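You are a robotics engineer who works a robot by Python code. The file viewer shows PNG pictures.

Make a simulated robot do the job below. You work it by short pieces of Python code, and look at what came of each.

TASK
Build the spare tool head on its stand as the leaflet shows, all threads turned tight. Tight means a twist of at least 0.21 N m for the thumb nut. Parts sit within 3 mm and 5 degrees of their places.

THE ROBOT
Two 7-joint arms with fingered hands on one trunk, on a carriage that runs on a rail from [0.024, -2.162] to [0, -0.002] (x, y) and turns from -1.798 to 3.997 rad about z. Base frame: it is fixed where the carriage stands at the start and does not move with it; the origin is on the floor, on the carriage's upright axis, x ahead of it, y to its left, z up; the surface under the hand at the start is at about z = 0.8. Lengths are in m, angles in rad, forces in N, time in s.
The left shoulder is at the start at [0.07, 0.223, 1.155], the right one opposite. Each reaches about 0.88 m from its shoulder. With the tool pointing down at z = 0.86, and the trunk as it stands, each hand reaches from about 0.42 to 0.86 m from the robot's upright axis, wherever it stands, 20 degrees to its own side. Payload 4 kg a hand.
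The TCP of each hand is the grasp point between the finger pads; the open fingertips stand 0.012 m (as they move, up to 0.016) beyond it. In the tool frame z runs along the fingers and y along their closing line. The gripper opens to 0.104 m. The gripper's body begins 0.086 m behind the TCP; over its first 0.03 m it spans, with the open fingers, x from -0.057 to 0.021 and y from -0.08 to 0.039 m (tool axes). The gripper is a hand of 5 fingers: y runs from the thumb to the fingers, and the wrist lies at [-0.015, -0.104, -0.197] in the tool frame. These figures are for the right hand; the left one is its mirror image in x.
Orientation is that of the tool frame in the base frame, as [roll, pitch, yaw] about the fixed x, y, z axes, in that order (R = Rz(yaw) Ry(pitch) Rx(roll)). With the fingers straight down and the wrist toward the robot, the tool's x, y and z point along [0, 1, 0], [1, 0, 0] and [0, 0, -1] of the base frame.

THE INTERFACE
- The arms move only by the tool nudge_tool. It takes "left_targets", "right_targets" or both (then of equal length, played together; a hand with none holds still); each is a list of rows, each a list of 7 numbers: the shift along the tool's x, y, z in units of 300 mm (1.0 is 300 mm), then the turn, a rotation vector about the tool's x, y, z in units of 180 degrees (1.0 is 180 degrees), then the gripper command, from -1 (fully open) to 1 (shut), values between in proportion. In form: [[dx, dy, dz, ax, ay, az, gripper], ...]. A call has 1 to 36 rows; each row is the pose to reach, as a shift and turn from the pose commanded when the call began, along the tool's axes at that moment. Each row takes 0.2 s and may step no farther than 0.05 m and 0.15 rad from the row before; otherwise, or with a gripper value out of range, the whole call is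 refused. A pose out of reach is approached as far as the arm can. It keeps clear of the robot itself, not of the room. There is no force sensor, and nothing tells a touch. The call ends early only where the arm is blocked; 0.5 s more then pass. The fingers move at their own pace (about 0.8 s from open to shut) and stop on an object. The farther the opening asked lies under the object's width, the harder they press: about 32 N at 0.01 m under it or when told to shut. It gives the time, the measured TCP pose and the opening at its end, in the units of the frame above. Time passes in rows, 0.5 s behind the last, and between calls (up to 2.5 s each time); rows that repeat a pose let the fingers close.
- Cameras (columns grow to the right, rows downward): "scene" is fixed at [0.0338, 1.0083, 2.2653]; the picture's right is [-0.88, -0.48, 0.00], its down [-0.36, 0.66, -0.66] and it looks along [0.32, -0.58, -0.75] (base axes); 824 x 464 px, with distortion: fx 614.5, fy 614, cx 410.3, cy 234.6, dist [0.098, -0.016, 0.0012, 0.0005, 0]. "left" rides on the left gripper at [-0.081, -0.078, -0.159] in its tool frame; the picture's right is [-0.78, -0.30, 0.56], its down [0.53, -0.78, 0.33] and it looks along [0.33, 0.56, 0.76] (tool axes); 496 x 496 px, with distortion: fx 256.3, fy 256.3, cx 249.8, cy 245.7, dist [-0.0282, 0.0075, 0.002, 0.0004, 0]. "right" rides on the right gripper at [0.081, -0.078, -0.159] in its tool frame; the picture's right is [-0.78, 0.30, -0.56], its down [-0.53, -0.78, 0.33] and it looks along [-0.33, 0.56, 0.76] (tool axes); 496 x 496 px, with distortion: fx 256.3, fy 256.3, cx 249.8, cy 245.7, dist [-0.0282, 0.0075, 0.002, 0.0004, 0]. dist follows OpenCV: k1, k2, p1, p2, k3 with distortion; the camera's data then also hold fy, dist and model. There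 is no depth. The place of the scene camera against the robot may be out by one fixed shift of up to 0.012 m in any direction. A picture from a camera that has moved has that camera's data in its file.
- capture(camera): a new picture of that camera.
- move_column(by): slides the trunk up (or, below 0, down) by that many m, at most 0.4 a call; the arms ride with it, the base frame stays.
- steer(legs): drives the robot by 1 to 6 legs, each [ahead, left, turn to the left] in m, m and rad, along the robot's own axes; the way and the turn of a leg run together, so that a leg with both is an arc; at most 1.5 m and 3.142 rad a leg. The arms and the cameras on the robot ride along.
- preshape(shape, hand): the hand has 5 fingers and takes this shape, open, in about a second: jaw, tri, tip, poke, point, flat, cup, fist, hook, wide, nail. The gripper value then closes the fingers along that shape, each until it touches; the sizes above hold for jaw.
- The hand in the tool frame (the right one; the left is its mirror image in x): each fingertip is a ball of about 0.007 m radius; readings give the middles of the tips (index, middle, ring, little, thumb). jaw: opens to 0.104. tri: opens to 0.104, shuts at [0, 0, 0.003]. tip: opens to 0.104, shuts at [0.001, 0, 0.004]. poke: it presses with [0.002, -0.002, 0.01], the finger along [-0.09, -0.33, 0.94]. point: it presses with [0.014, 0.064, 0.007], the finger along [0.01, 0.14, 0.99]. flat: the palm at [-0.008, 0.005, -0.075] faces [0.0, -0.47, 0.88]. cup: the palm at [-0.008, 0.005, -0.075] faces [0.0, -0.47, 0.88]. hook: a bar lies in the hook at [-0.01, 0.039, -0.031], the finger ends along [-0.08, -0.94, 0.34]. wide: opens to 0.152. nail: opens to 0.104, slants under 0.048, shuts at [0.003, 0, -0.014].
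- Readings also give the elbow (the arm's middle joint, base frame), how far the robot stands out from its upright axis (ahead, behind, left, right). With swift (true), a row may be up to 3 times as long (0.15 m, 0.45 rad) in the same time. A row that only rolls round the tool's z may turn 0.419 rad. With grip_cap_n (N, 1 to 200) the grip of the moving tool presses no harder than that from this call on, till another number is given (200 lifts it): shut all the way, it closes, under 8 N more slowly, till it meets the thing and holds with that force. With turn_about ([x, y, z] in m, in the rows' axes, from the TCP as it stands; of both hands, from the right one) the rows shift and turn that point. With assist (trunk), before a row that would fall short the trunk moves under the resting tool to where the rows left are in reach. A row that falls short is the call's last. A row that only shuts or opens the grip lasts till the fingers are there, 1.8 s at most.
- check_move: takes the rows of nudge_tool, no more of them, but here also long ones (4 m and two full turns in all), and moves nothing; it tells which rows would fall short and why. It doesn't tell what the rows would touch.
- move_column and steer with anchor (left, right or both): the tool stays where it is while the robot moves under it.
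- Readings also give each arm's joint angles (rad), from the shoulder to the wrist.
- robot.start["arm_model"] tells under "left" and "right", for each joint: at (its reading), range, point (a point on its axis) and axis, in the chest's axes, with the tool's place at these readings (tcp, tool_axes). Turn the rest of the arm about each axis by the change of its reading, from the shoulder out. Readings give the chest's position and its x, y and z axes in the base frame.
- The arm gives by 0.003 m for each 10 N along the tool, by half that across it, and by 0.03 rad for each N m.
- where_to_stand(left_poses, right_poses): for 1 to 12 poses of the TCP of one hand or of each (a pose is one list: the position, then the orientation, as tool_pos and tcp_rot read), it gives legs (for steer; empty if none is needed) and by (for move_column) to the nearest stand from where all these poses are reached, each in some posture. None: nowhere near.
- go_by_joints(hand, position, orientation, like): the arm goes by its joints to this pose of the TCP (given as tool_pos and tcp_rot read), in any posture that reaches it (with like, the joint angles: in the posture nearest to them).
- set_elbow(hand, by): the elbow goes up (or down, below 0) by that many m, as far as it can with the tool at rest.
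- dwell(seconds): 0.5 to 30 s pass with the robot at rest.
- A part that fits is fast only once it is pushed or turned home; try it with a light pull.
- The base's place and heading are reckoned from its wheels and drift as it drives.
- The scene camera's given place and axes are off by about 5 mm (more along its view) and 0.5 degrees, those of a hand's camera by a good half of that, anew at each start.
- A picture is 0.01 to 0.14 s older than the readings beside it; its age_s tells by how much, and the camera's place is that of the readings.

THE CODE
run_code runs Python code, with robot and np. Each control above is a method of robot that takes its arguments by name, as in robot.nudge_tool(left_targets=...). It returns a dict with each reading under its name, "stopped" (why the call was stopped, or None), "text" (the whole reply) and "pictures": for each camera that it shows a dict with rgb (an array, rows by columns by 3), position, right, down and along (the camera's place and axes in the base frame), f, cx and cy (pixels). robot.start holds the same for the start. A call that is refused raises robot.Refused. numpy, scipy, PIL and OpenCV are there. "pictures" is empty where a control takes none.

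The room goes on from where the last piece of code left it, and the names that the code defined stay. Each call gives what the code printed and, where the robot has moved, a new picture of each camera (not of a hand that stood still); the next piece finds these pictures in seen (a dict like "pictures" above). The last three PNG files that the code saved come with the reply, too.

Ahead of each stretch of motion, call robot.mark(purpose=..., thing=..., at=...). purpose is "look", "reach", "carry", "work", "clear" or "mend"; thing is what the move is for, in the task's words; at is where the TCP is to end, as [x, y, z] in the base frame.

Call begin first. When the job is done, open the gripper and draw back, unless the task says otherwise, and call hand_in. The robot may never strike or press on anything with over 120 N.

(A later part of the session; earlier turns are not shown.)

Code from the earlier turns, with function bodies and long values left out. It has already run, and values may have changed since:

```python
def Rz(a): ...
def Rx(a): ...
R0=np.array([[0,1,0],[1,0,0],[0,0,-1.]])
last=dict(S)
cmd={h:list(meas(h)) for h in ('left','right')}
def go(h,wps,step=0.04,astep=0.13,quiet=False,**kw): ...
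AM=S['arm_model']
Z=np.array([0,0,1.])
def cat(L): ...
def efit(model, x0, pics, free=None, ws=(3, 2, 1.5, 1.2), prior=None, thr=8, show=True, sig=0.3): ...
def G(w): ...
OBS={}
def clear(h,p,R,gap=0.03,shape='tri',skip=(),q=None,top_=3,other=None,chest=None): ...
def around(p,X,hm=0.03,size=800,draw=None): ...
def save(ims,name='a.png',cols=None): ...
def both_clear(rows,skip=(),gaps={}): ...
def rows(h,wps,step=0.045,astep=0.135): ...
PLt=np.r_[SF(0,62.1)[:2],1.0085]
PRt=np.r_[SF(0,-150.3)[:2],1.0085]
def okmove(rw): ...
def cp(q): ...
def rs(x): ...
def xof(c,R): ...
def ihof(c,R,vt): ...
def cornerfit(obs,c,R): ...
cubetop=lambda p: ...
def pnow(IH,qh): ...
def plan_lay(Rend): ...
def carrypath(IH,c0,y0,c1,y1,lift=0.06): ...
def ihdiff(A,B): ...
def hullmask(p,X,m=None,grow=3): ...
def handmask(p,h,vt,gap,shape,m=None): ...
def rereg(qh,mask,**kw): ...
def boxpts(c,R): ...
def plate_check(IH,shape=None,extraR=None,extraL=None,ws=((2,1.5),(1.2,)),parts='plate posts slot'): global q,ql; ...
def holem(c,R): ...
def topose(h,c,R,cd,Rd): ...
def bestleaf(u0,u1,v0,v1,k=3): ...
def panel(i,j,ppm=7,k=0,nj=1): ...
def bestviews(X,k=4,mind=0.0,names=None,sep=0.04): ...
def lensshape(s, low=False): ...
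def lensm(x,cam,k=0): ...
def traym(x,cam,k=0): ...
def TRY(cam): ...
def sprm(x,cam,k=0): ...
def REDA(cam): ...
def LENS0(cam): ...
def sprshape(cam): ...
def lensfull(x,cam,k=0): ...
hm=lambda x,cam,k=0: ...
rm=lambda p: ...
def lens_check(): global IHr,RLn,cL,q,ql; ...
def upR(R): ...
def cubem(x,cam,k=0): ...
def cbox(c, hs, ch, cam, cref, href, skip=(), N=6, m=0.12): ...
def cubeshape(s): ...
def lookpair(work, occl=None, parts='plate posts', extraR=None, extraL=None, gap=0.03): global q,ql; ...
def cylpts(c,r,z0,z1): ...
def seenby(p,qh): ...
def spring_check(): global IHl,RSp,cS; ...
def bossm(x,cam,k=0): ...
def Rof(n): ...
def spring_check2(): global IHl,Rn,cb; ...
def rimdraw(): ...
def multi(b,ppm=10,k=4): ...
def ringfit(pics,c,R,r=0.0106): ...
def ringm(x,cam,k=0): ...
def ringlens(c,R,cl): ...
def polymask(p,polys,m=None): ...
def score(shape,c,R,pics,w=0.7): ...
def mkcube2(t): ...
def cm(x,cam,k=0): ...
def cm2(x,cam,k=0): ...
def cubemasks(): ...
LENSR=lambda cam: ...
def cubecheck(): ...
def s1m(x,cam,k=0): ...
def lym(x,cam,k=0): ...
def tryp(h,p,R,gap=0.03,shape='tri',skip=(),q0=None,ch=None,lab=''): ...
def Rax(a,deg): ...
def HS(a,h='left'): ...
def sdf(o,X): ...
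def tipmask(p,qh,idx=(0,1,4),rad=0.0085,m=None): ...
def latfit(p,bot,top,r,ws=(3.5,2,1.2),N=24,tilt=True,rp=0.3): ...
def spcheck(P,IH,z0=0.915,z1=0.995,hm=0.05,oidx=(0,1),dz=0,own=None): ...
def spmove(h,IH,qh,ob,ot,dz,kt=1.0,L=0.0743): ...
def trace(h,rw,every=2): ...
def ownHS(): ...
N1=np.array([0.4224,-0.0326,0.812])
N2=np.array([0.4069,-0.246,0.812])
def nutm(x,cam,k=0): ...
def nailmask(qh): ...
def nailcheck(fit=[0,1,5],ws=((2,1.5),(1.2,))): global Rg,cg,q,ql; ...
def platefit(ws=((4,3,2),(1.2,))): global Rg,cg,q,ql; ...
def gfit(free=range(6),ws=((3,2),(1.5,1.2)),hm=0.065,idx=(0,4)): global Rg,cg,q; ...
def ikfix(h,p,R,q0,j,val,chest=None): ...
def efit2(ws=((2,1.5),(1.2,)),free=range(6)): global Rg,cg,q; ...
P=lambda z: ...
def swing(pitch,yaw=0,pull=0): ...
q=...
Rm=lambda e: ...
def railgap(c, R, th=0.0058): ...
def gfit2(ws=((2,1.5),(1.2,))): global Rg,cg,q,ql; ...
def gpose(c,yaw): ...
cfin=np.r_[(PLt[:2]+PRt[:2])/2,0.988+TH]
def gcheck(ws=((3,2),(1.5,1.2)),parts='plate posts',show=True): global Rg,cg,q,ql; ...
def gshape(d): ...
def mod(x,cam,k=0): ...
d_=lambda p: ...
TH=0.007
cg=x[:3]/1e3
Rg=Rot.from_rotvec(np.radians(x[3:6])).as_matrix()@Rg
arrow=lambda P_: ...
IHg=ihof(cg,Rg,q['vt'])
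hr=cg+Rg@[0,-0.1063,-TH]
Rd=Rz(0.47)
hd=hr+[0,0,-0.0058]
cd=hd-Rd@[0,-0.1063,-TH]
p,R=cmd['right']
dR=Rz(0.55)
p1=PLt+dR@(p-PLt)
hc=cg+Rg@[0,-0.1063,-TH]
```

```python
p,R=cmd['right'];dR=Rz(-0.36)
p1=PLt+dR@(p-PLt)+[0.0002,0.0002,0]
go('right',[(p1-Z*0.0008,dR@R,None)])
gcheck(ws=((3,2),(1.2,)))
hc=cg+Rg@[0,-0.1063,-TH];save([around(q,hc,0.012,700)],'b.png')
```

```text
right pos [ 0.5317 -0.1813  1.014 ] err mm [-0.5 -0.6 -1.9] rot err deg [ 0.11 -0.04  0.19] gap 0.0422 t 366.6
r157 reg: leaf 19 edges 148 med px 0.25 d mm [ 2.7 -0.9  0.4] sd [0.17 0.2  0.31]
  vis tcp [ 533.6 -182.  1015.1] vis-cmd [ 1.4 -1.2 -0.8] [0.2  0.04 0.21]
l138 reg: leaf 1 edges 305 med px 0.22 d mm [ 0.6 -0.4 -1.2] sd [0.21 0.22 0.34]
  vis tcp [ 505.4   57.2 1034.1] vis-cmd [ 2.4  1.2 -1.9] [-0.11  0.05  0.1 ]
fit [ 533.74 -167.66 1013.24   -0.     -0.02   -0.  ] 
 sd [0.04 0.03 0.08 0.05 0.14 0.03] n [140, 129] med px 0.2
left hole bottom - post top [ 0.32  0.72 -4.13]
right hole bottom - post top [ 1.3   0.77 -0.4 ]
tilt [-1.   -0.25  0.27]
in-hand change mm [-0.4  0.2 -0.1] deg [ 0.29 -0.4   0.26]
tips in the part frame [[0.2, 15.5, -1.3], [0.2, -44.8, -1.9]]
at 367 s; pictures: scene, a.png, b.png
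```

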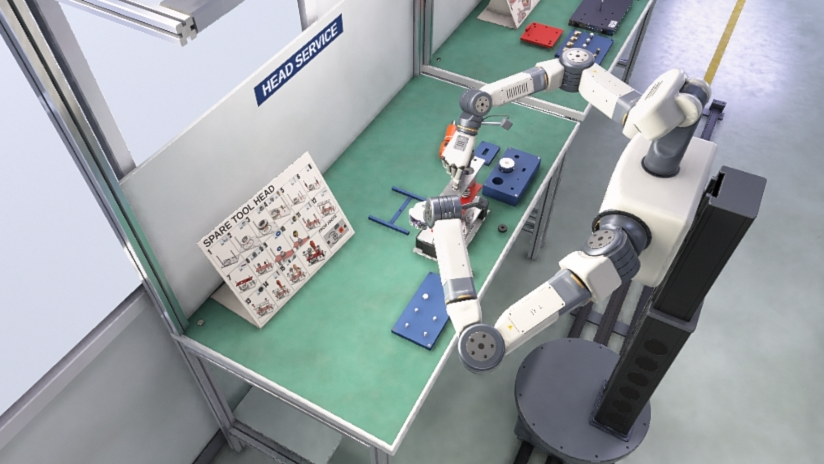

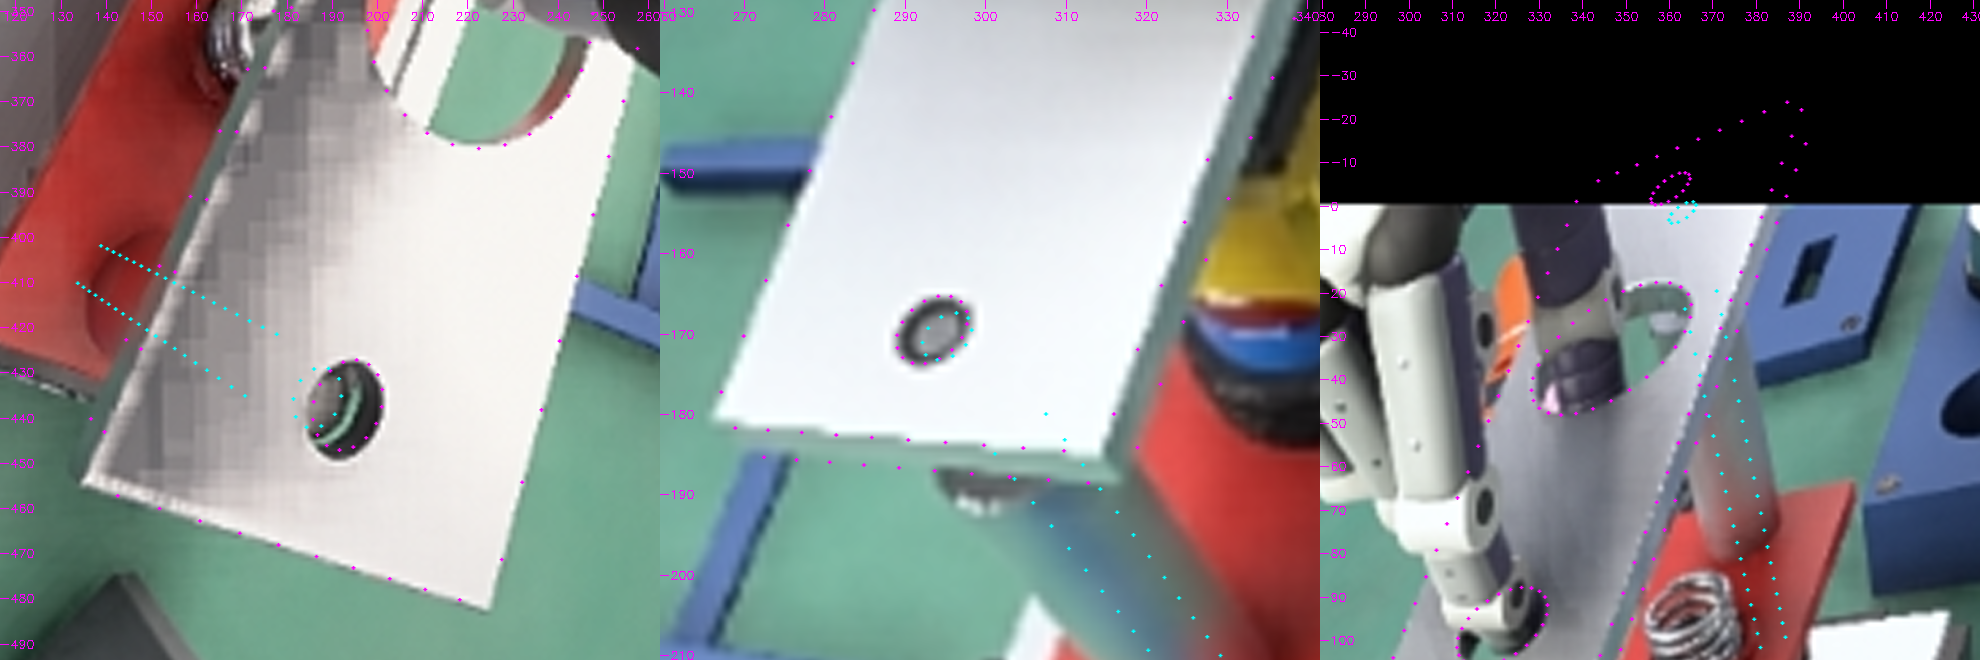

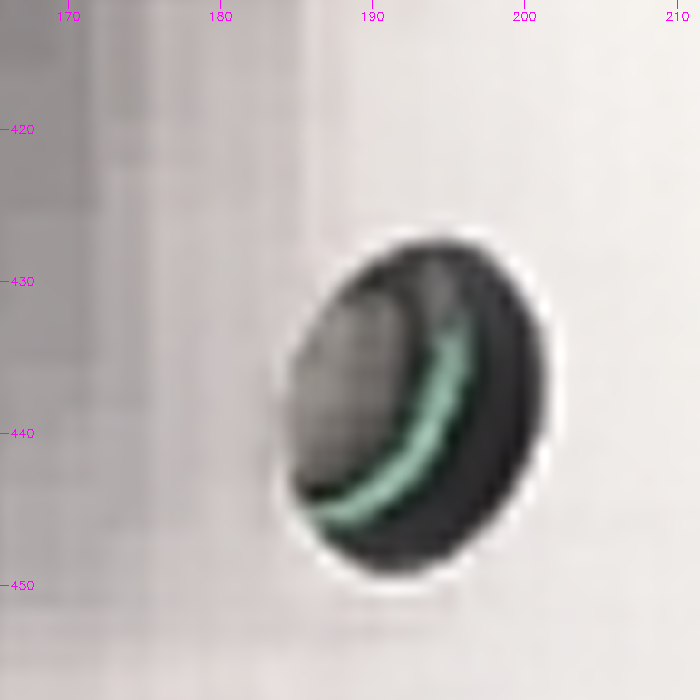

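```python
p,R=cmd['right']
robot.mark(purpose='carry',thing='grey top plate',at=gpose(cfin,0.52)[0].tolist())
go('right',[(p-Z*0.002,R,None),(p-Z*0.0055,Rx(0.9)@R,None,0.002)])
gcheck(ws=((3,2),(1.2,)))
```

```text
right pos [ 0.5317 -0.1812  1.0086] err mm [-0.5 -0.5 -1.8] rot err deg [ 0.18 -0.13 -0.47] gap 0.0419 t 368.3
r158 reg: leaf 19 edges 152 med px 0.3 d mm [ 2.8 -0.4  0.3] sd [0.17 0.21 0.31]
  vis tcp [ 533.7 -182.4 1009.3] vis-cmd [ 1.5 -1.6 -1.1] [ 0.17  0.   -0.39]
l139 reg: leaf 1 edges 297 med px 0.22 d mm [ 0.7 -0.5 -1.3] sd [0.22 0.22 0.35]
  vis tcp [ 505.8   57.1 1033.8] vis-cmd [ 2.8  1.1 -2.2] [-0.11  0.08  0.09]
fit [ 533.67 -168.38 1007.77    0.     -0.01    0.  ] 
 sd [0.05 0.03 0.08 0.05 0.13 0.03] n [141, 132] med px 0.2
left hole bottom - post top [ 0.28  0.13 -8.02]
right hole bottom - post top [ 0.88  0.13 -7.44]
tilt [-0.17  1.03  0.16]
in-hand change mm [-0.1 -0.2 -0.2] deg [ 0.31  0.93 -0.21]
tips in the part frame [[-0.2, 14.8, -2.0], [0.6, -44.6, -2.8]]
at 368 s; pictures: scene, right, a.png
```

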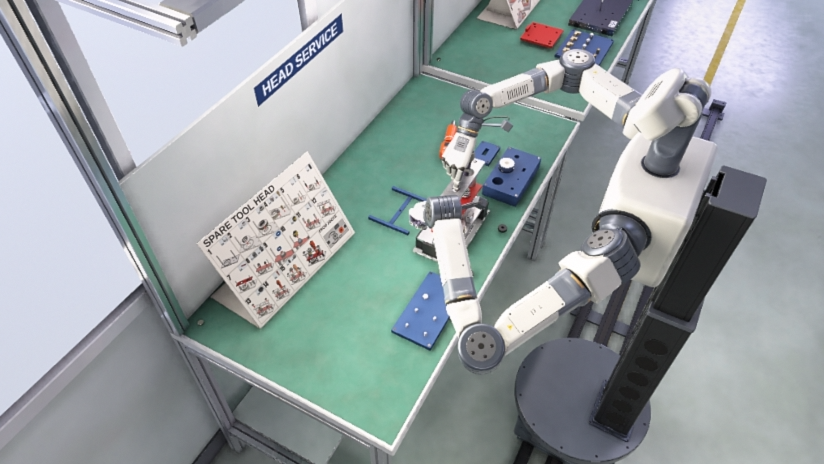

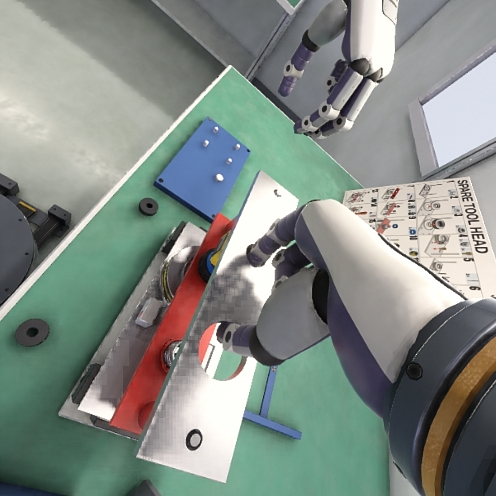

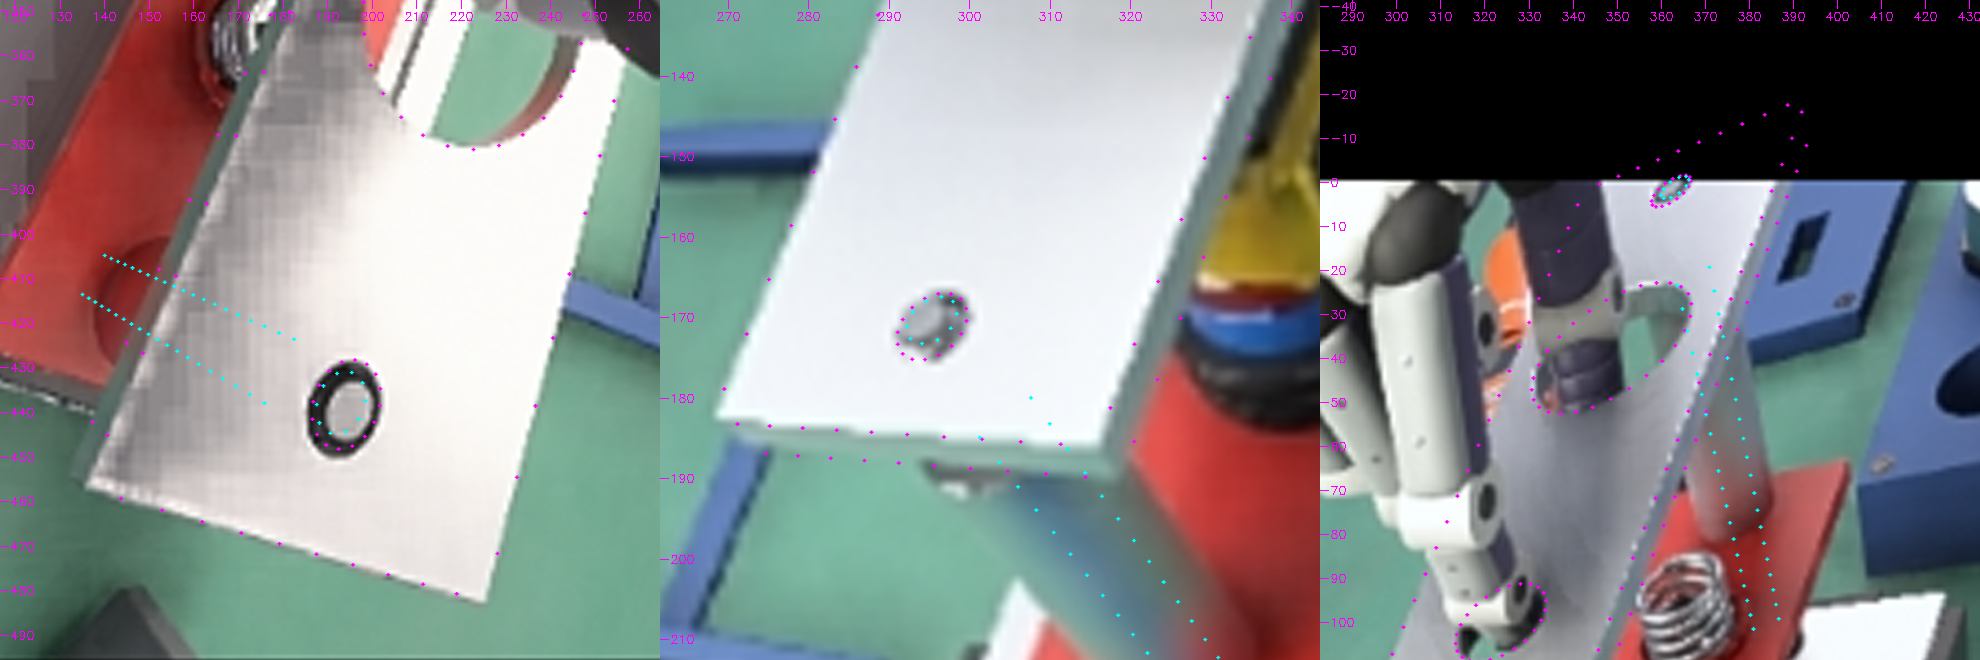

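```python
p,R=cmd['right']
go('right',[(p-Z*0.013+[-0.0002,0,0],R,None,0.0022)])
gcheck(ws=((3,2),(1.2,)))
```

```text
right pos [ 0.5324 -0.1822  0.9986] err mm [ 0.4 -1.5  1.2] rot err deg [ 0.24 -0.18 -0.47] gap 0.042 t 369.8
r159 reg: leaf 19 edges 150 med px 0.24 d mm [ 1.5 -0.1 -0.1] sd [0.17 0.19 0.29]
  vis tcp [ 533.3 -182.   998.3] vis-cmd [ 1.3 -1.3  0.9] [ 0.25 -0.04 -0.4 ]
l140 reg: leaf 1 edges 291 med px 0.19 d mm [ 0.6  0.2 -2.3] sd [0.21 0.22 0.36]
  vis tcp [ 506.2   57.2 1033.6] vis-cmd [ 3.2  1.2 -2.4] [-0.12  0.07  0.09]
fit [ 533.58 -168.01  996.8    -0.02    0.     -0.01] 
 sd [0.04 0.03 0.07 0.04 0.14 0.03] n [142, 146] med px 0.22
left hole bottom - post top [  0.25   0.57 -17.92]
right hole bottom - post top [  0.72   0.58 -19.48]
tilt [0.41 1.06 0.13]
in-hand change mm [-0.4 -0.1 -0.2] deg [-0.2   0.99 -0.2 ]
tips in the part frame [[-0.5, 14.8, -2.2], [-0.6, -45.3, -2.4]]
at 370 s; pictures: scene, right, a.png
```

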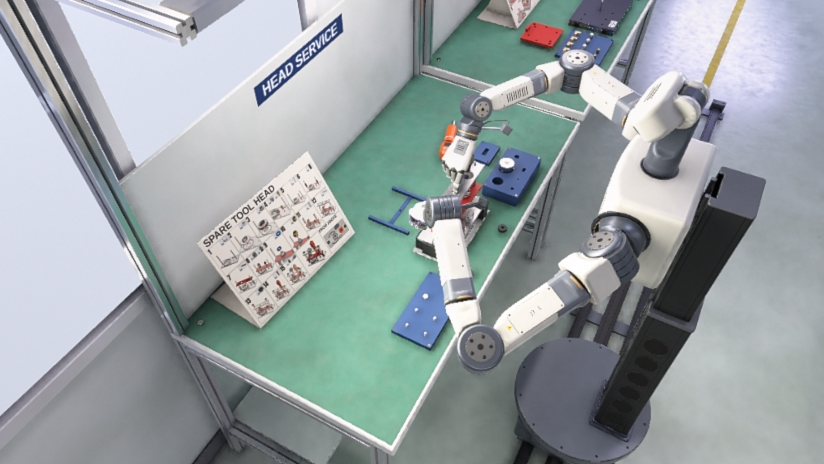

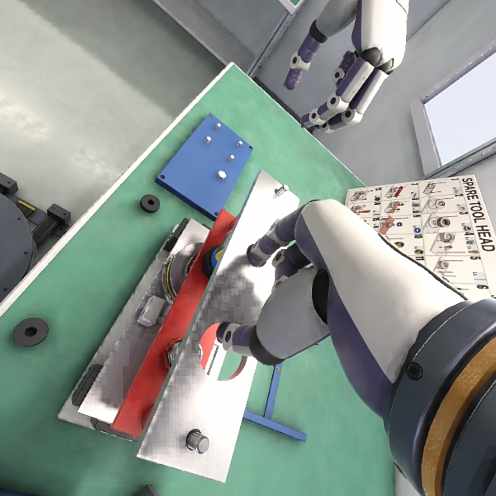

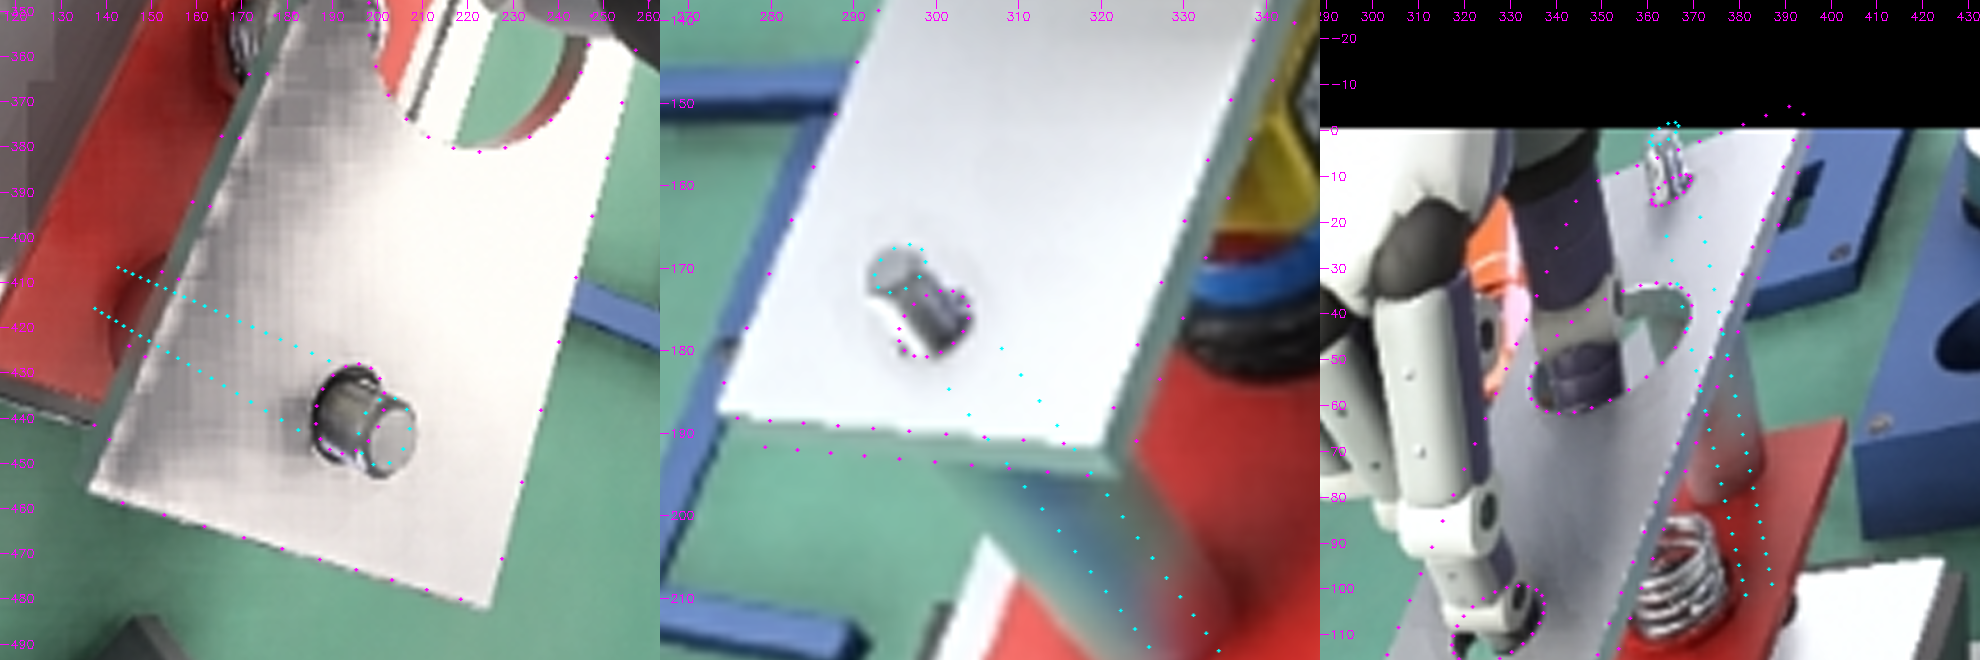

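```python
p,R=cmd['right']
robot.mark(purpose='clear',thing='grey top plate',at=(p+Z*0.03).tolist())
go('right',[(p+[0,0.0008,0.001],R,G(0.058)),(p+[0,0.0012,0.0015],R,G(0.058))])
print(np.array(last['right_fingertips'])[[0,4]])
IHs=IHg;IHg=ihof(cg,Rg,q['vt'])
gcheck(ws=((3,2),(1.2,)))
```

```text
right pos [ 0.5318 -0.18    0.9986] err mm [-0.2 -0.5 -0.3] rot err deg [ 0.24 -0.07 -0.12] gap 0.0607 t 370.8
[[ 0.0007  0.0362  0.004 ]
 [-0.0009 -0.0386  0.0032]]
r160 reg: leaf 18 edges 150 med px 0.27 d mm [ 2.2 -0.8  1.7] sd [0.17 0.2  0.31]
  vis tcp [ 532.9 -180.9  998.7] vis-cmd [ 0.9 -1.4 -0.2] [ 0.21 -0.01 -0.12]
l141 reg: leaf 1 edges 287 med px 0.2 d mm [ 1.6  0.2 -1.6] sd [0.22 0.22 0.36]
  vis tcp [ 505.5   57.2 1033.9] vis-cmd [ 2.5  1.2 -2.1] [-0.11  0.04  0.08]
fit [ 533.55 -167.83  995.21   -0.04    0.02   -0.03] 
 sd [0.04 0.03 0.07 0.04 0.14 0.03] n [144, 148] med px 0.19
left hole bottom - post top [  0.21   0.74 -19.63]
right hole bottom - post top [  0.69   0.75 -20.96]
tilt [0.35 1.13 0.14]
in-hand change mm [-0.5 -1.   2. ] deg [0.02 0.03 0.29]
tips in the part frame [[-2.1, 23.2, 0.3], [0.5, -51.6, -0.4]]
at 371 s; pictures: scene, right, a.png
```

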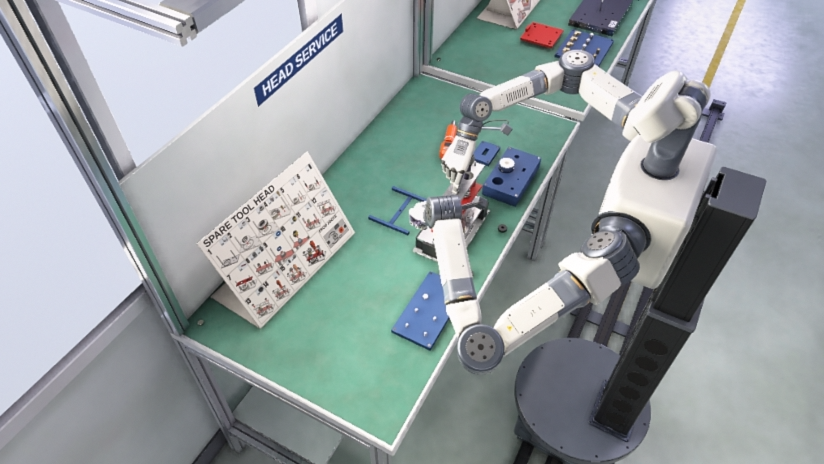

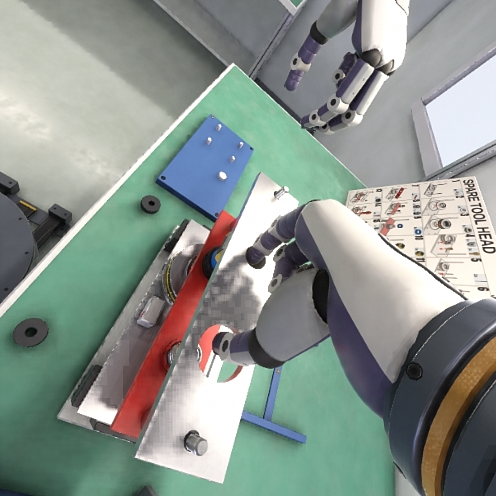

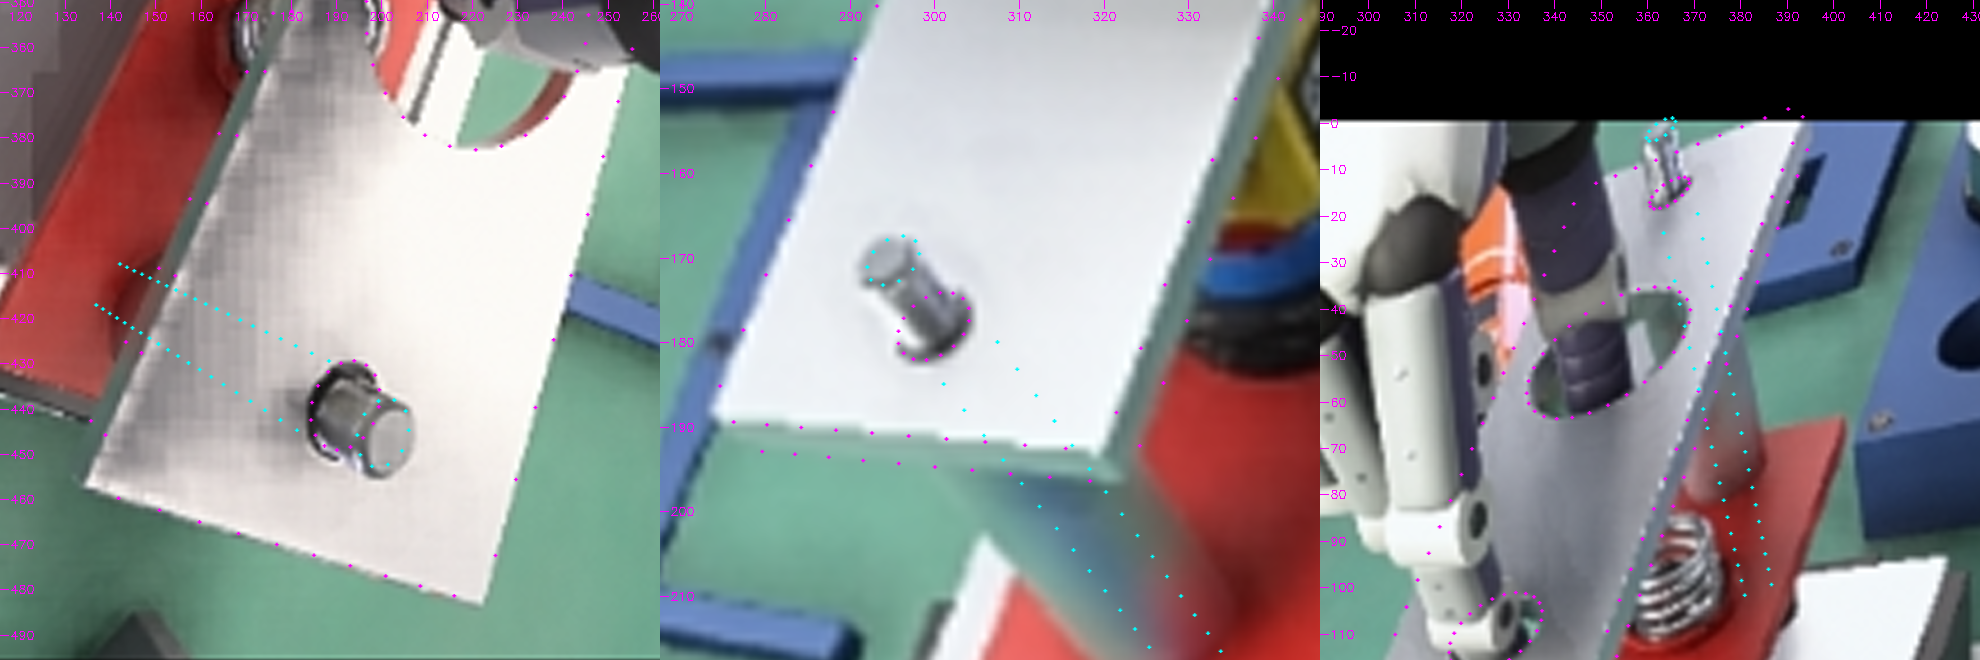

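```python
OBS['grey']=('b',np.array([0.533,-0.1683]),np.array([0.0272,0.1208]),0.988,0.9952,0.52)
CG,RG=np.array([0.5332,-0.1683,0.9952]),Rz(0.52)
print(np.array(AM['right']['range']).round(2).tolist(),np.array(AM['left']['range']).round(2).tolist())
for h,P_,rng in(('right',PRt,(range(90,171,15),range(75,-91,-15))),('left',PLt,(range(-45,91,15),range(-60,-181,-15)))):
    for rr in rng:
        qq=np.array(last[h+'_joint angles'])
        for ps in rr: qq=tryp(h,np.r_[P_[:2],1.015],Rz(ps)@R0,0.04,'tri',skip=('postR','postL','grey','silR','silL'),q0=qq,lab=f'{h} {ps}')
print(N1,N2)
```

```text
[[-1.15, 2.97], [-0.4, 2.57], [-2.57, 2.57], [0.03, 2.51], [-2.86, 2.86], [-2.01, 2.01], [-3.0, 3.0]] [[-1.15, 2.97], [-0.4, 2.57], [-2.57, 2.57], [0.03, 2.51], [-2.86, 2.86], [-2.01, 2.01], [-3.0, 3.0]]
right 90 err 0.2 q [1.59, 0.81, -1.6, 1.65, 2.05, -1.08, -0.84] margin 0.82 [(64.6, 'spring', 'middle'), (84.8, 'bit', 'index'), (84.9, 'boss', 'middle')]
right 105 err 0.2 q [1.56, 0.74, -1.57, 1.53, 2.14, -1.25, -1.12] margin 0.72 [(64.1, 'spring', 'middle'), (84.2, 'bit', 'middle'), (84.7, 'boss', 'middle')]
right 120 err 0.1 q [1.55, 0.65, -1.55, 1.42, 2.19, -1.43, -1.37] margin 0.58 [(64.3, 'spring', 'middle'), (84.4, 'bit', 'middle'), (84.7, 'boss', 'middle')]
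right 135 err 0.1 q [1.55, 0.57, -1.55, 1.31, 2.2, -1.6, -1.59] margin 0.41 [(65.2, 'spring', 'middle'), (85.2, 'boss', 'middle'), (85.5, 'bit', 'middle')]
right 150 err 0.0 q [1.56, 0.49, -1.56, 1.23, 2.18, -1.76, -1.81] margin 0.25 [(66.9, 'spring', 'middle'), (86.3, 'boss', 'middle'), (87.4, 'bit', 'middle')]
right 165 err 0.0 q [1.57, 0.41, -1.57, 1.17, 2.14, -1.89, -2.03] margin 0.12 [(69.4, 'spring', 'middle'), (88.0, 'boss', 'middle'), (89.0, 'red', 'thumb')]
right 75 err 0.0 q [1.65, 0.86, -1.68, 1.77, 1.9, -0.93, -0.5] margin 0.74 [(64.1, 'spring', 'index'), (84.2, 'bit', 'index'), (84.7, 'boss', 'index')]
right 60 err 0.0 q [1.72, 0.89, -1.76, 1.88, 1.69, -0.82, -0.09] margin 0.64 [(64.3, 'spring', 'index'), (84.4, 'bit', 'index'), (84.7, 'boss', 'index')]
right 45 err 0.0 q [1.77, 0.89, -1.83, 1.97, 1.42, -0.82, 0.38] margin 0.54 [(65.1, 'spring', 'index'), (85.2, 'boss', 'index'), (85.6, 'bit', 'index')]
right 30 err 0.0 q [1.8, 0.86, -1.85, 2.04, 1.19, -0.92, 0.82] margin 0.48 [(66.8, 'spring', 'index'), (86.2, 'boss', 'index'), (87.5, 'bit', 'index')]
right 15 err 0.0 q [1.8, 0.81, -1.85, 2.08, 1.05, -1.09, 1.18] margin 0.44 [(69.3, 'spring', 'index'), (87.9, 'boss', 'index'), (89.0, 'red', 'thumb')]
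right 0 err 0.2 q [1.8, 0.74, -1.84, 2.09, 1.01, -1.27, 1.48] margin 0.43 [(72.4, 'spring', 'index'), (89.0, 'red', 'index'), (90.1, 'boss', 'index')]
right -15 err 0.2 q [1.79, 0.66, -1.83, 2.06, 1.02, -1.46, 1.74] margin 0.45 [(72.9, 'spring', 'thumb'), (89.0, 'red', 'thumb'), (90.5, 'boss', 'thumb')]
right -30 err 0.1 q [1.78, 0.57, -1.82, 2.0, 1.08, -1.62, 1.97] margin 0.38 [(69.9, 'spring', 'thumb'), (88.4, 'boss', 'thumb'), (89.0, 'red', 'thumb')]
right -45 err 0.0 q [1.76, 0.49, -1.8, 1.92, 1.16, -1.77, 2.18] margin 0.24 [(67.4, 'spring', 'thumb'), (86.7, 'boss', 'thumb'), (87.9, 'bit', 'thumb')]
right -60 err 0.0 q [1.74, 0.43, -1.78, 1.82, 1.25, -1.89, 2.39] margin 0.12 [(65.6, 'spring', 'thumb'), (85.5, 'boss', 'thumb'), (86.0, 'bit', 'thumb')]
right -75 err 0.0 q [1.72, 0.37, -1.76, 1.71, 1.36, -1.98, 2.58] margin 0.03 [(64.6, 'spring', 'thumb'), (84.8, 'bit', 'thumb'), (84.9, 'boss', 'thumb')]
right -90 err 0.0 q [1.77, 0.31, -1.85, 1.59, 1.55, -1.97, 2.78] margin 0.04 [(64.3, 'spring', 'thumb'), (84.4, 'bit', 'thumb'), (84.7, 'boss', 'thumb')]
left -45 err 0.0 q [1.05, 0.67, -0.92, 1.96, 1.1, -1.37, 0.28] margin 0.56 [(25.7, 'cube', 'index'), (59.9, 'lenstop', 'index'), (65.8, 'bluering', 'index')]
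left -30 err 0.2 q [1.05, 0.65, -0.94, 2.02, 0.92, -1.46, 0.59] margin 0.49 [(28.1, 'cube', 'index'), (62.5, 'lenstop', 'index'), (67.9, 'bluering', 'index')]
left -15 err 0.1 q [1.06, 0.6, -0.98, 2.05, 0.78, -1.61, 0.87] margin 0.4 [(31.9, 'cube', 'index'), (66.1, 'lenstop', 'index'), (70.8, 'bluering', 'index')]
left 0 err 0.1 q [1.08, 0.53, -1.01, 2.05, 0.66, -1.79, 1.12] margin 0.22 [(37.1, 'cube', 'index'), (70.3, 'lenstop', 'index'), (74.4, 'bluering', 'index')]
left 15 err 0.1 q [1.09, 0.45, -1.03, 2.01, 0.57, -1.97, 1.34] margin 0.04 [(38.2, 'cube', 'thumb'), (70.8, 'lenstop', 'thumb'), (74.8, 'bluering', 'thumb')]
left 30 err 0.0 q [1.36, 0.46, -1.34, 1.95, 0.8, -1.97, 1.78] margin 0.04 [(33.1, 'cube', 'thumb'), (66.8, 'lenstop', 'thumb'), (71.4, 'bluering', 'thumb')]
left 45 err 0.2 q [1.55, 0.4, -1.56, 1.86, 1.02, -1.96, 2.13] margin 0.05 [(29.2, 'cube', 'thumb'), (63.3, 'lenstop', 'thumb'), (68.5, 'bluering', 'thumb')]
left 60 err 0.0 q [1.66, 0.33, -1.68, 1.75, 1.21, -1.97, 2.39] margin 0.04 [(26.7, 'cube', 'thumb'), (60.6, 'lenstop', 'thumb'), (66.4, 'bluering', 'thumb')]
left 75 err 0.0 q [1.72, 0.26, -1.77, 1.64, 1.4, -1.97, 2.61] margin 0.03 [(25.2, 'cube', 'thumb'), (59.0, 'lenstop', 'thumb'), (65.1, 'bluering', 'thumb')]
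left 90 err 0.0 q [1.77, 0.2, -1.84, 1.51, 1.57, -1.98, 2.81] margin 0.03 [(24.8, 'cube', 'thumb'), (58.4, 'lenstop', 'thumb'), (64.8, 'bluering', 'thumb')]
left -60 err 0.0 q [1.05, 0.66, -0.89, 1.87, 1.29, -1.34, -0.05] margin 0.64 [(24.5, 'cube', 'index'), (58.4, 'lenstop', 'index'), (64.7, 'bluering', 'index')]
left -75 err 0.1 q [1.08, 0.64, -0.89, 1.76, 1.46, -1.38, -0.37] margin 0.63 [(24.2, 'cube', 'index'), (58.0, 'lenstop', 'index'), (64.5, 'bluering', 'index')]
left -90 err 0.1 q [1.11, 0.59, -0.9, 1.65, 1.61, -1.46, -0.67] margin 0.54 [(24.9, 'cube', 'index'), (58.9, 'lenstop', 'index'), (65.1, 'bluering', 'index')]
left -105 err 0.1 q [1.15, 0.53, -0.92, 1.53, 1.71, -1.58, -0.94] margin 0.42 [(24.2, 'cube', 'middle'), (58.0, 'lenstop', 'middle'), (64.5, 'bluering', 'middle')]
left -120 err 0.1 q [1.19, 0.47, -0.95, 1.4, 1.77, -1.72, -1.18] margin 0.29 [(24.5, 'cube', 'middle'), (58.3, 'lenstop', 'middle'), (64.7, 'bluering', 'middle')]
left -135 err 0.0 q [1.23, 0.39, -0.99, 1.29, 1.8, -1.86, -1.42] margin 0.15 [(25.7, 'cube', 'middle'), (59.8, 'lenstop', 'middle'), (65.8, 'bluering', 'middle')]
left -150 err 0.0 q [1.29, 0.33, -1.06, 1.19, 1.83, -1.98, -1.66] margin 0.03 [(28.1, 'cube', 'middle'), (62.4, 'lenstop', 'middle'), (67.8, 'bluering', 'middle')]
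left -165 err 0.1 q [1.45, 0.31, -1.34, 1.12, 1.98, -1.98, -1.93] margin 0.03 [(31.9, 'cube', 'middle'), (66.0, 'lenstop', 'middle'), (70.7, 'bluering', 'middle')]
left -180 err 0.1 q [1.59, 0.26, -1.62, 1.08, 2.1, -1.97, -2.23] margin 0.04 [(37.2, 'cube', 'middle'), (70.2, 'lenstop', 'middle'), (74.3, 'bluering', 'middle')]
[ 0.4224 -0.0326  0.812 ] [ 0.4069 -0.246   0.812 ]
at 371 s; pictures: none, as the robot has not moved
```

```python
ims=[panel(1,5),panel(2,0),panel(2,1)]
save(ims,'a.png')
save([panel(2,2),panel(2,3)],'b.png')
save([panel(2,4,nj=2)],'c.png')
```

```text
1 5 ['l4', 'l1', 'r57']
2 0 ['l2', 'l1', 'l44']
2 1 ['l2', 'l1', 'l45']
2 2 ['l2', 'l13', 'l12']
2 3 ['l13', 'l12', 'l11']
2 4 ['l19', 'l5', 'l20']
at 371 s; pictures: a.png, b.png, c.png
```

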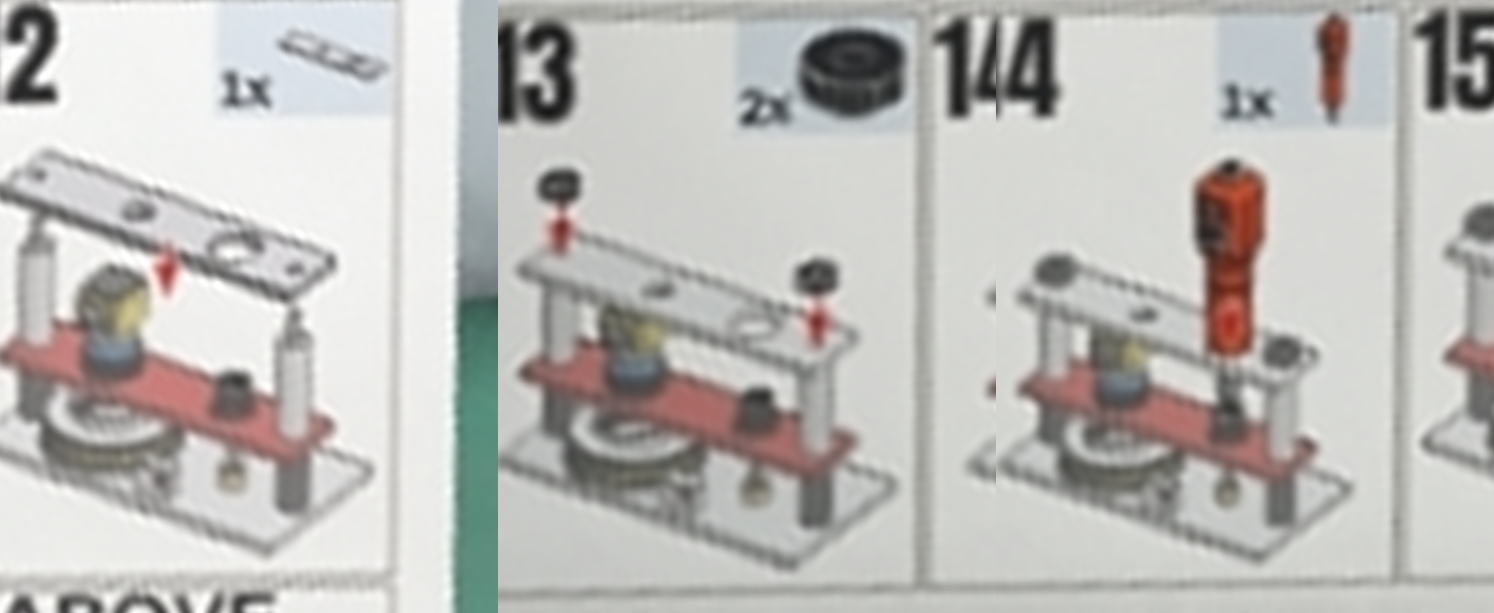

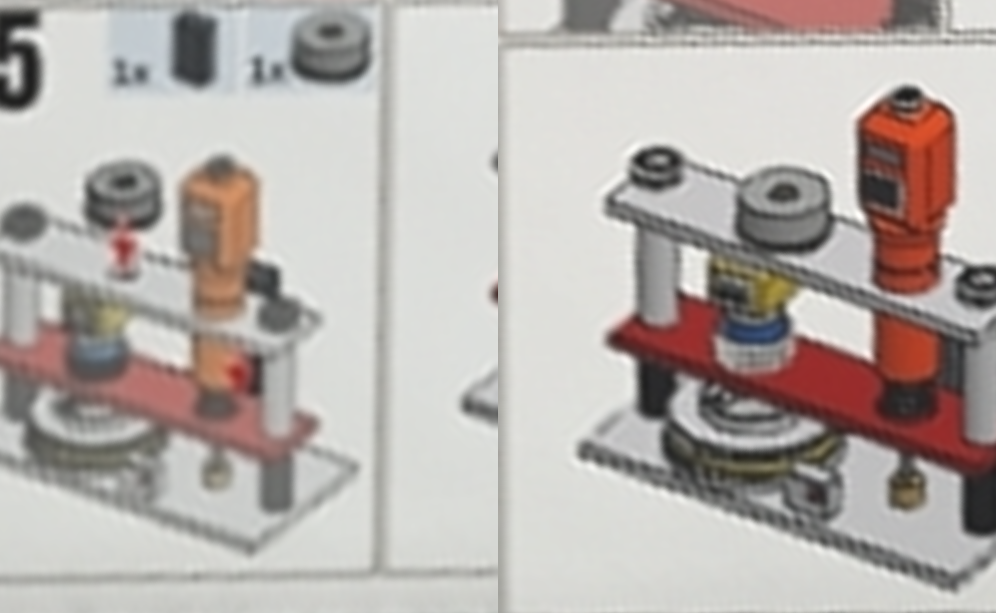

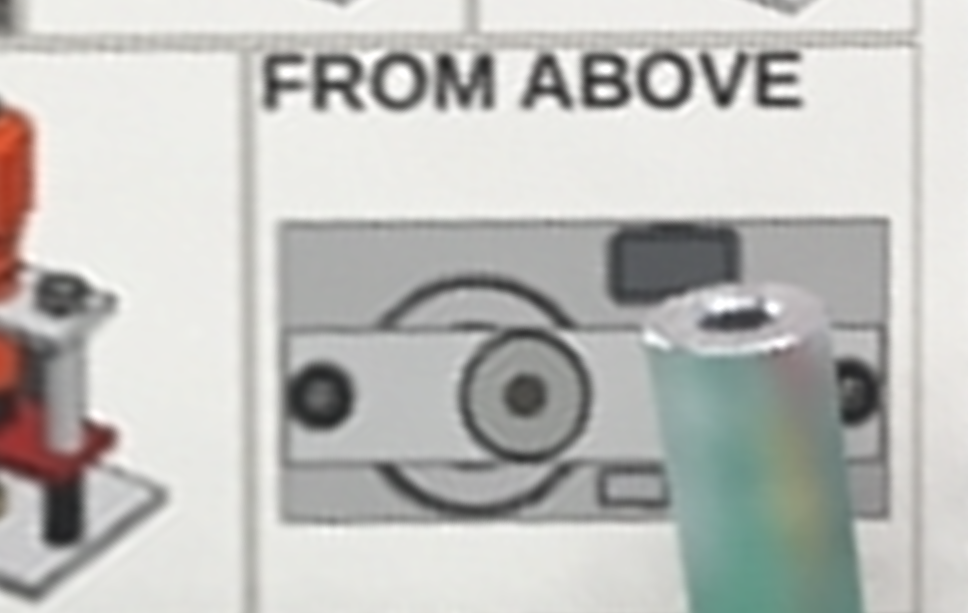

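```python
for ps in(45,60,75,90,105,120): tryp('right',N2+[0,0,0.001],Rz(ps)@R0,0.04,'tri',skip=('nut2','table'),lab=f'R {ps}')
for ps in(-30,-45,-60,-75,-90,-105,-120): tryp('left',N1+[0,0,0.001],Rz(ps)@R0,0.04,'tri',skip=('nut1','table'),lab=f'L {ps}')
x2=efit(nutm,[406.9,-246,812,14,4.6,9.3],[cp(q)],free=[0,1,3],ws=(3,2,1.2))
x1=efit(nutm,[422.4,-32.6,812,14,4.6,9.3],[cp(q)],free=[0,1,3],ws=(3,2,1.2))
save([around(q,N2,0.03,600,draw=[cat(nutm(x2,q['position']))[0]]),around(q,N1,0.03,600,draw=[cat(nutm(x1,q['position']))[0]])],'a.png')
```

```text
R 45 err 0.1 q [1.15, 0.89, -1.83, 2.17, 0.47, -0.79, 0.92] margin 0.34 [(16.1, 'stand', 'little'), (37.3, 'red', 'little'), (41.2, 'sensor', 'middle')]
R 60 err 0.0 q [1.25, 0.89, -1.9, 2.11, 0.74, -0.6, 0.52] margin 0.4 [(14.2, 'stand', 'little'), (34.9, 'sensor', 'little'), (36.5, 'red', 'little')]
R 75 err 0.0 q [1.34, 0.87, -1.97, 2.03, 1.16, -0.49, -0.02] margin 0.48 [(15.1, 'stand', 'little'), (26.4, 'sensor', 'little'), (39.3, 'red', 'little')]
R 90 err 0.0 q [1.3, 0.84, -1.89, 1.94, 1.57, -0.58, -0.62] margin 0.57 [(18.7, 'stand', 'little'), (26.0, 'sensor', 'little'), (42.7, 'red', 'palm')]
R 105 err 0.1 q [1.25, 0.8, -1.8, 1.85, 1.79, -0.77, -1.02] margin 0.66 [(21.2, 'stand', 'little'), (26.5, 'grey', 'wrist'), (33.9, 'sensor', 'palm')]
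R 120 err 0.1 q [1.23, 0.74, -1.75, 1.76, 1.89, -0.95, -1.3] margin 0.75 [(0.6, 'grey', 'wrist'), (20.3, 'silR', 'wrist'), (23.1, 'stand', 'little')]
L -30 err 0.2 q [0.47, 0.83, -1.04, 2.18, 0.42, -1.11, 0.68] margin 0.33 [(2.0, 'stand', 'middle'), (23.7, 'tray', 'thumb'), (40.4, 'red', 'middle')]
L -45 err 0.0 q [0.5, 0.87, -1.03, 2.13, 0.66, -0.98, 0.33] margin 0.38 [(6.7, 'stand', 'middle'), (16.4, 'tray', 'thumb'), (30.8, 'red', 'little')]
L -60 err 0.0 q [0.54, 0.88, -1.02, 2.06, 0.94, -0.92, -0.06] margin 0.45 [(7.0, 'stand', 'little'), (11.3, 'tray', 'thumb'), (23.2, 'red', 'little')]
L -75 err 0.0 q [0.59, 0.86, -1.02, 1.98, 1.2, -0.96, -0.45] margin 0.54 [(0.6, 'stand', 'little'), (8.5, 'tray', 'thumb'), (23.9, 'red', 'little')]
L -90 err 0.0 q [0.65, 0.82, -1.03, 1.89, 1.4, -1.07, -0.79] margin 0.63 [(1.3, 'stand', 'little'), (7.6, 'tray', 'thumb'), (27.0, 'red', 'palm')]
L -105 err 0.0 q [0.7, 0.76, -1.04, 1.79, 1.52, -1.22, -1.07] margin 0.72 [(5.0, 'stand', 'little'), (8.7, 'tray', 'thumb'), (26.7, 'red', 'palm')]
L -120 err 0.1 q [0.76, 0.69, -1.07, 1.7, 1.59, -1.38, -1.31] margin 0.63 [(5.8, 'stand', 'little'), (11.6, 'tray', 'thumb'), (24.0, 'red', 'palm')]
fit [ 407.81 -246.6   812.     14.23    4.6     9.3 ] 
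 sd [0.08 0.09 0.   0.07 0.   0.  ] n [47] med px 0.23
fit [422.75 -33.03 812.    13.94   4.6    9.3 ] 
 sd [0.11 0.12 0.   0.1  0.   0.  ] n [50] med px 0.09
at 371 s; pictures: a.png
```

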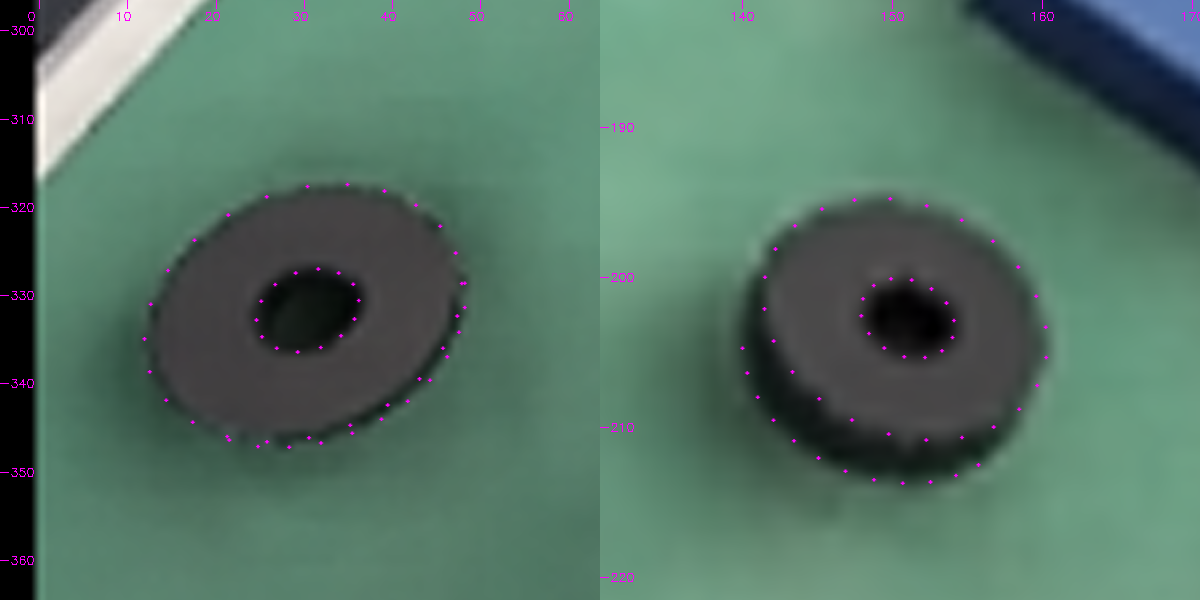

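```python
N2=np.array([0.4073,-0.2463,0.812]);N1=np.array([0.4226,-0.0329,0.812])
RN2=Rz(90)@R0;RN1=Rz(-50)@R0
p,R=cmd['right']
rw={'right':rows('right',[(p+Z*0.012,R,None,0.012),(p+[-0.008,0,0.036],R,None),([0.44,-0.225,1.02],RN2,None),([0.408,-0.246,0.96],RN2,None),(N2+Z*0.075,RN2,None)])}
pl,Rl=cmd['left']
rw['left']=rows('left',[([0.45,0.01,1.0],RN1,None),([0.421,-0.028,0.94],RN1,None),(N1+[-0.002,0.002,0.075],RN1,None)],step=0.03)
both_clear(rw,skip=('grey',),gaps={'right':0.058});both_clear({'right':rw['right'][2:]},gaps={'right':0.058}) if 0 else None
okmove(rw)
for i,(p_,R_,g_) in enumerate(rw['right']): print(i,(p_*1e3).round(0),clear('right',p_,R_,0.058,'tip',top_=2))
print(clear('right',N2+Z*0.075,RN2,0.104,'tri'))
```

```text
rows {'right': 9, 'left': 8} [(9.2, 'right', 'cube', 'index', 0), (31.1, 'left', 'stand', 'middle', 7), (38.8, 'right', 'postR', 'thumb', 0), (39.4, 'right', 'silR', 'thumb', 0), (41.8, 'left', 'red', 'middle', 7), (43.5, 'left', 'silL', 'little', 7), (43.7, 'right', 'lenstop', 'index', 0)] {'right': np.float64(0.0001), 'left': np.float64(0.0002)} {'right': [1.4, 0.9, -1.8, 2.1, 1.6, -0.7, -0.6], 'left': [0.6, 0.9, -1.0, 2.2, 0.9, -1.1, 0.3]}
every row is in reach
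0 [ 532. -180. 1011.] [(1.4, 'grey', 'thumb'), (17.2, 'cube', 'index')]
1 [ 524. -180. 1035.] [(25.4, 'grey', 'thumb'), (41.2, 'cube', 'index')]
2 [ 496. -195. 1030.] [(22.3, 'grey', 'thumb'), (42.0, 'cube', 'index')]
3 [ 468. -210. 1025.] [(36.4, 'grey', 'thumb'), (59.2, 'cube', 'index')]
4 [ 440. -225. 1020.] [(58.7, 'grey', 'ring'), (76.7, 'postR', 'little')]
5 [ 424. -236.  990.] [(44.0, 'grey', 'little'), (69.0, 'postR', 'little')]
6 [ 408. -246.  960.] [(47.6, 'grey', 'little'), (71.1, 'silR', 'little')]
7 [ 408. -246.  924.] [(40.6, 'grey', 'little'), (65.3, 'silR', 'palm')]
8 [ 407. -246.  887.] [(41.5, 'grey', 'palm'), (50.8, 'red', 'little')]
[(41.5, 'grey', 'palm'), (50.8, 'red', 'little'), (57.0, 'stand', 'middle')]
at 371 s; pictures: scene
```

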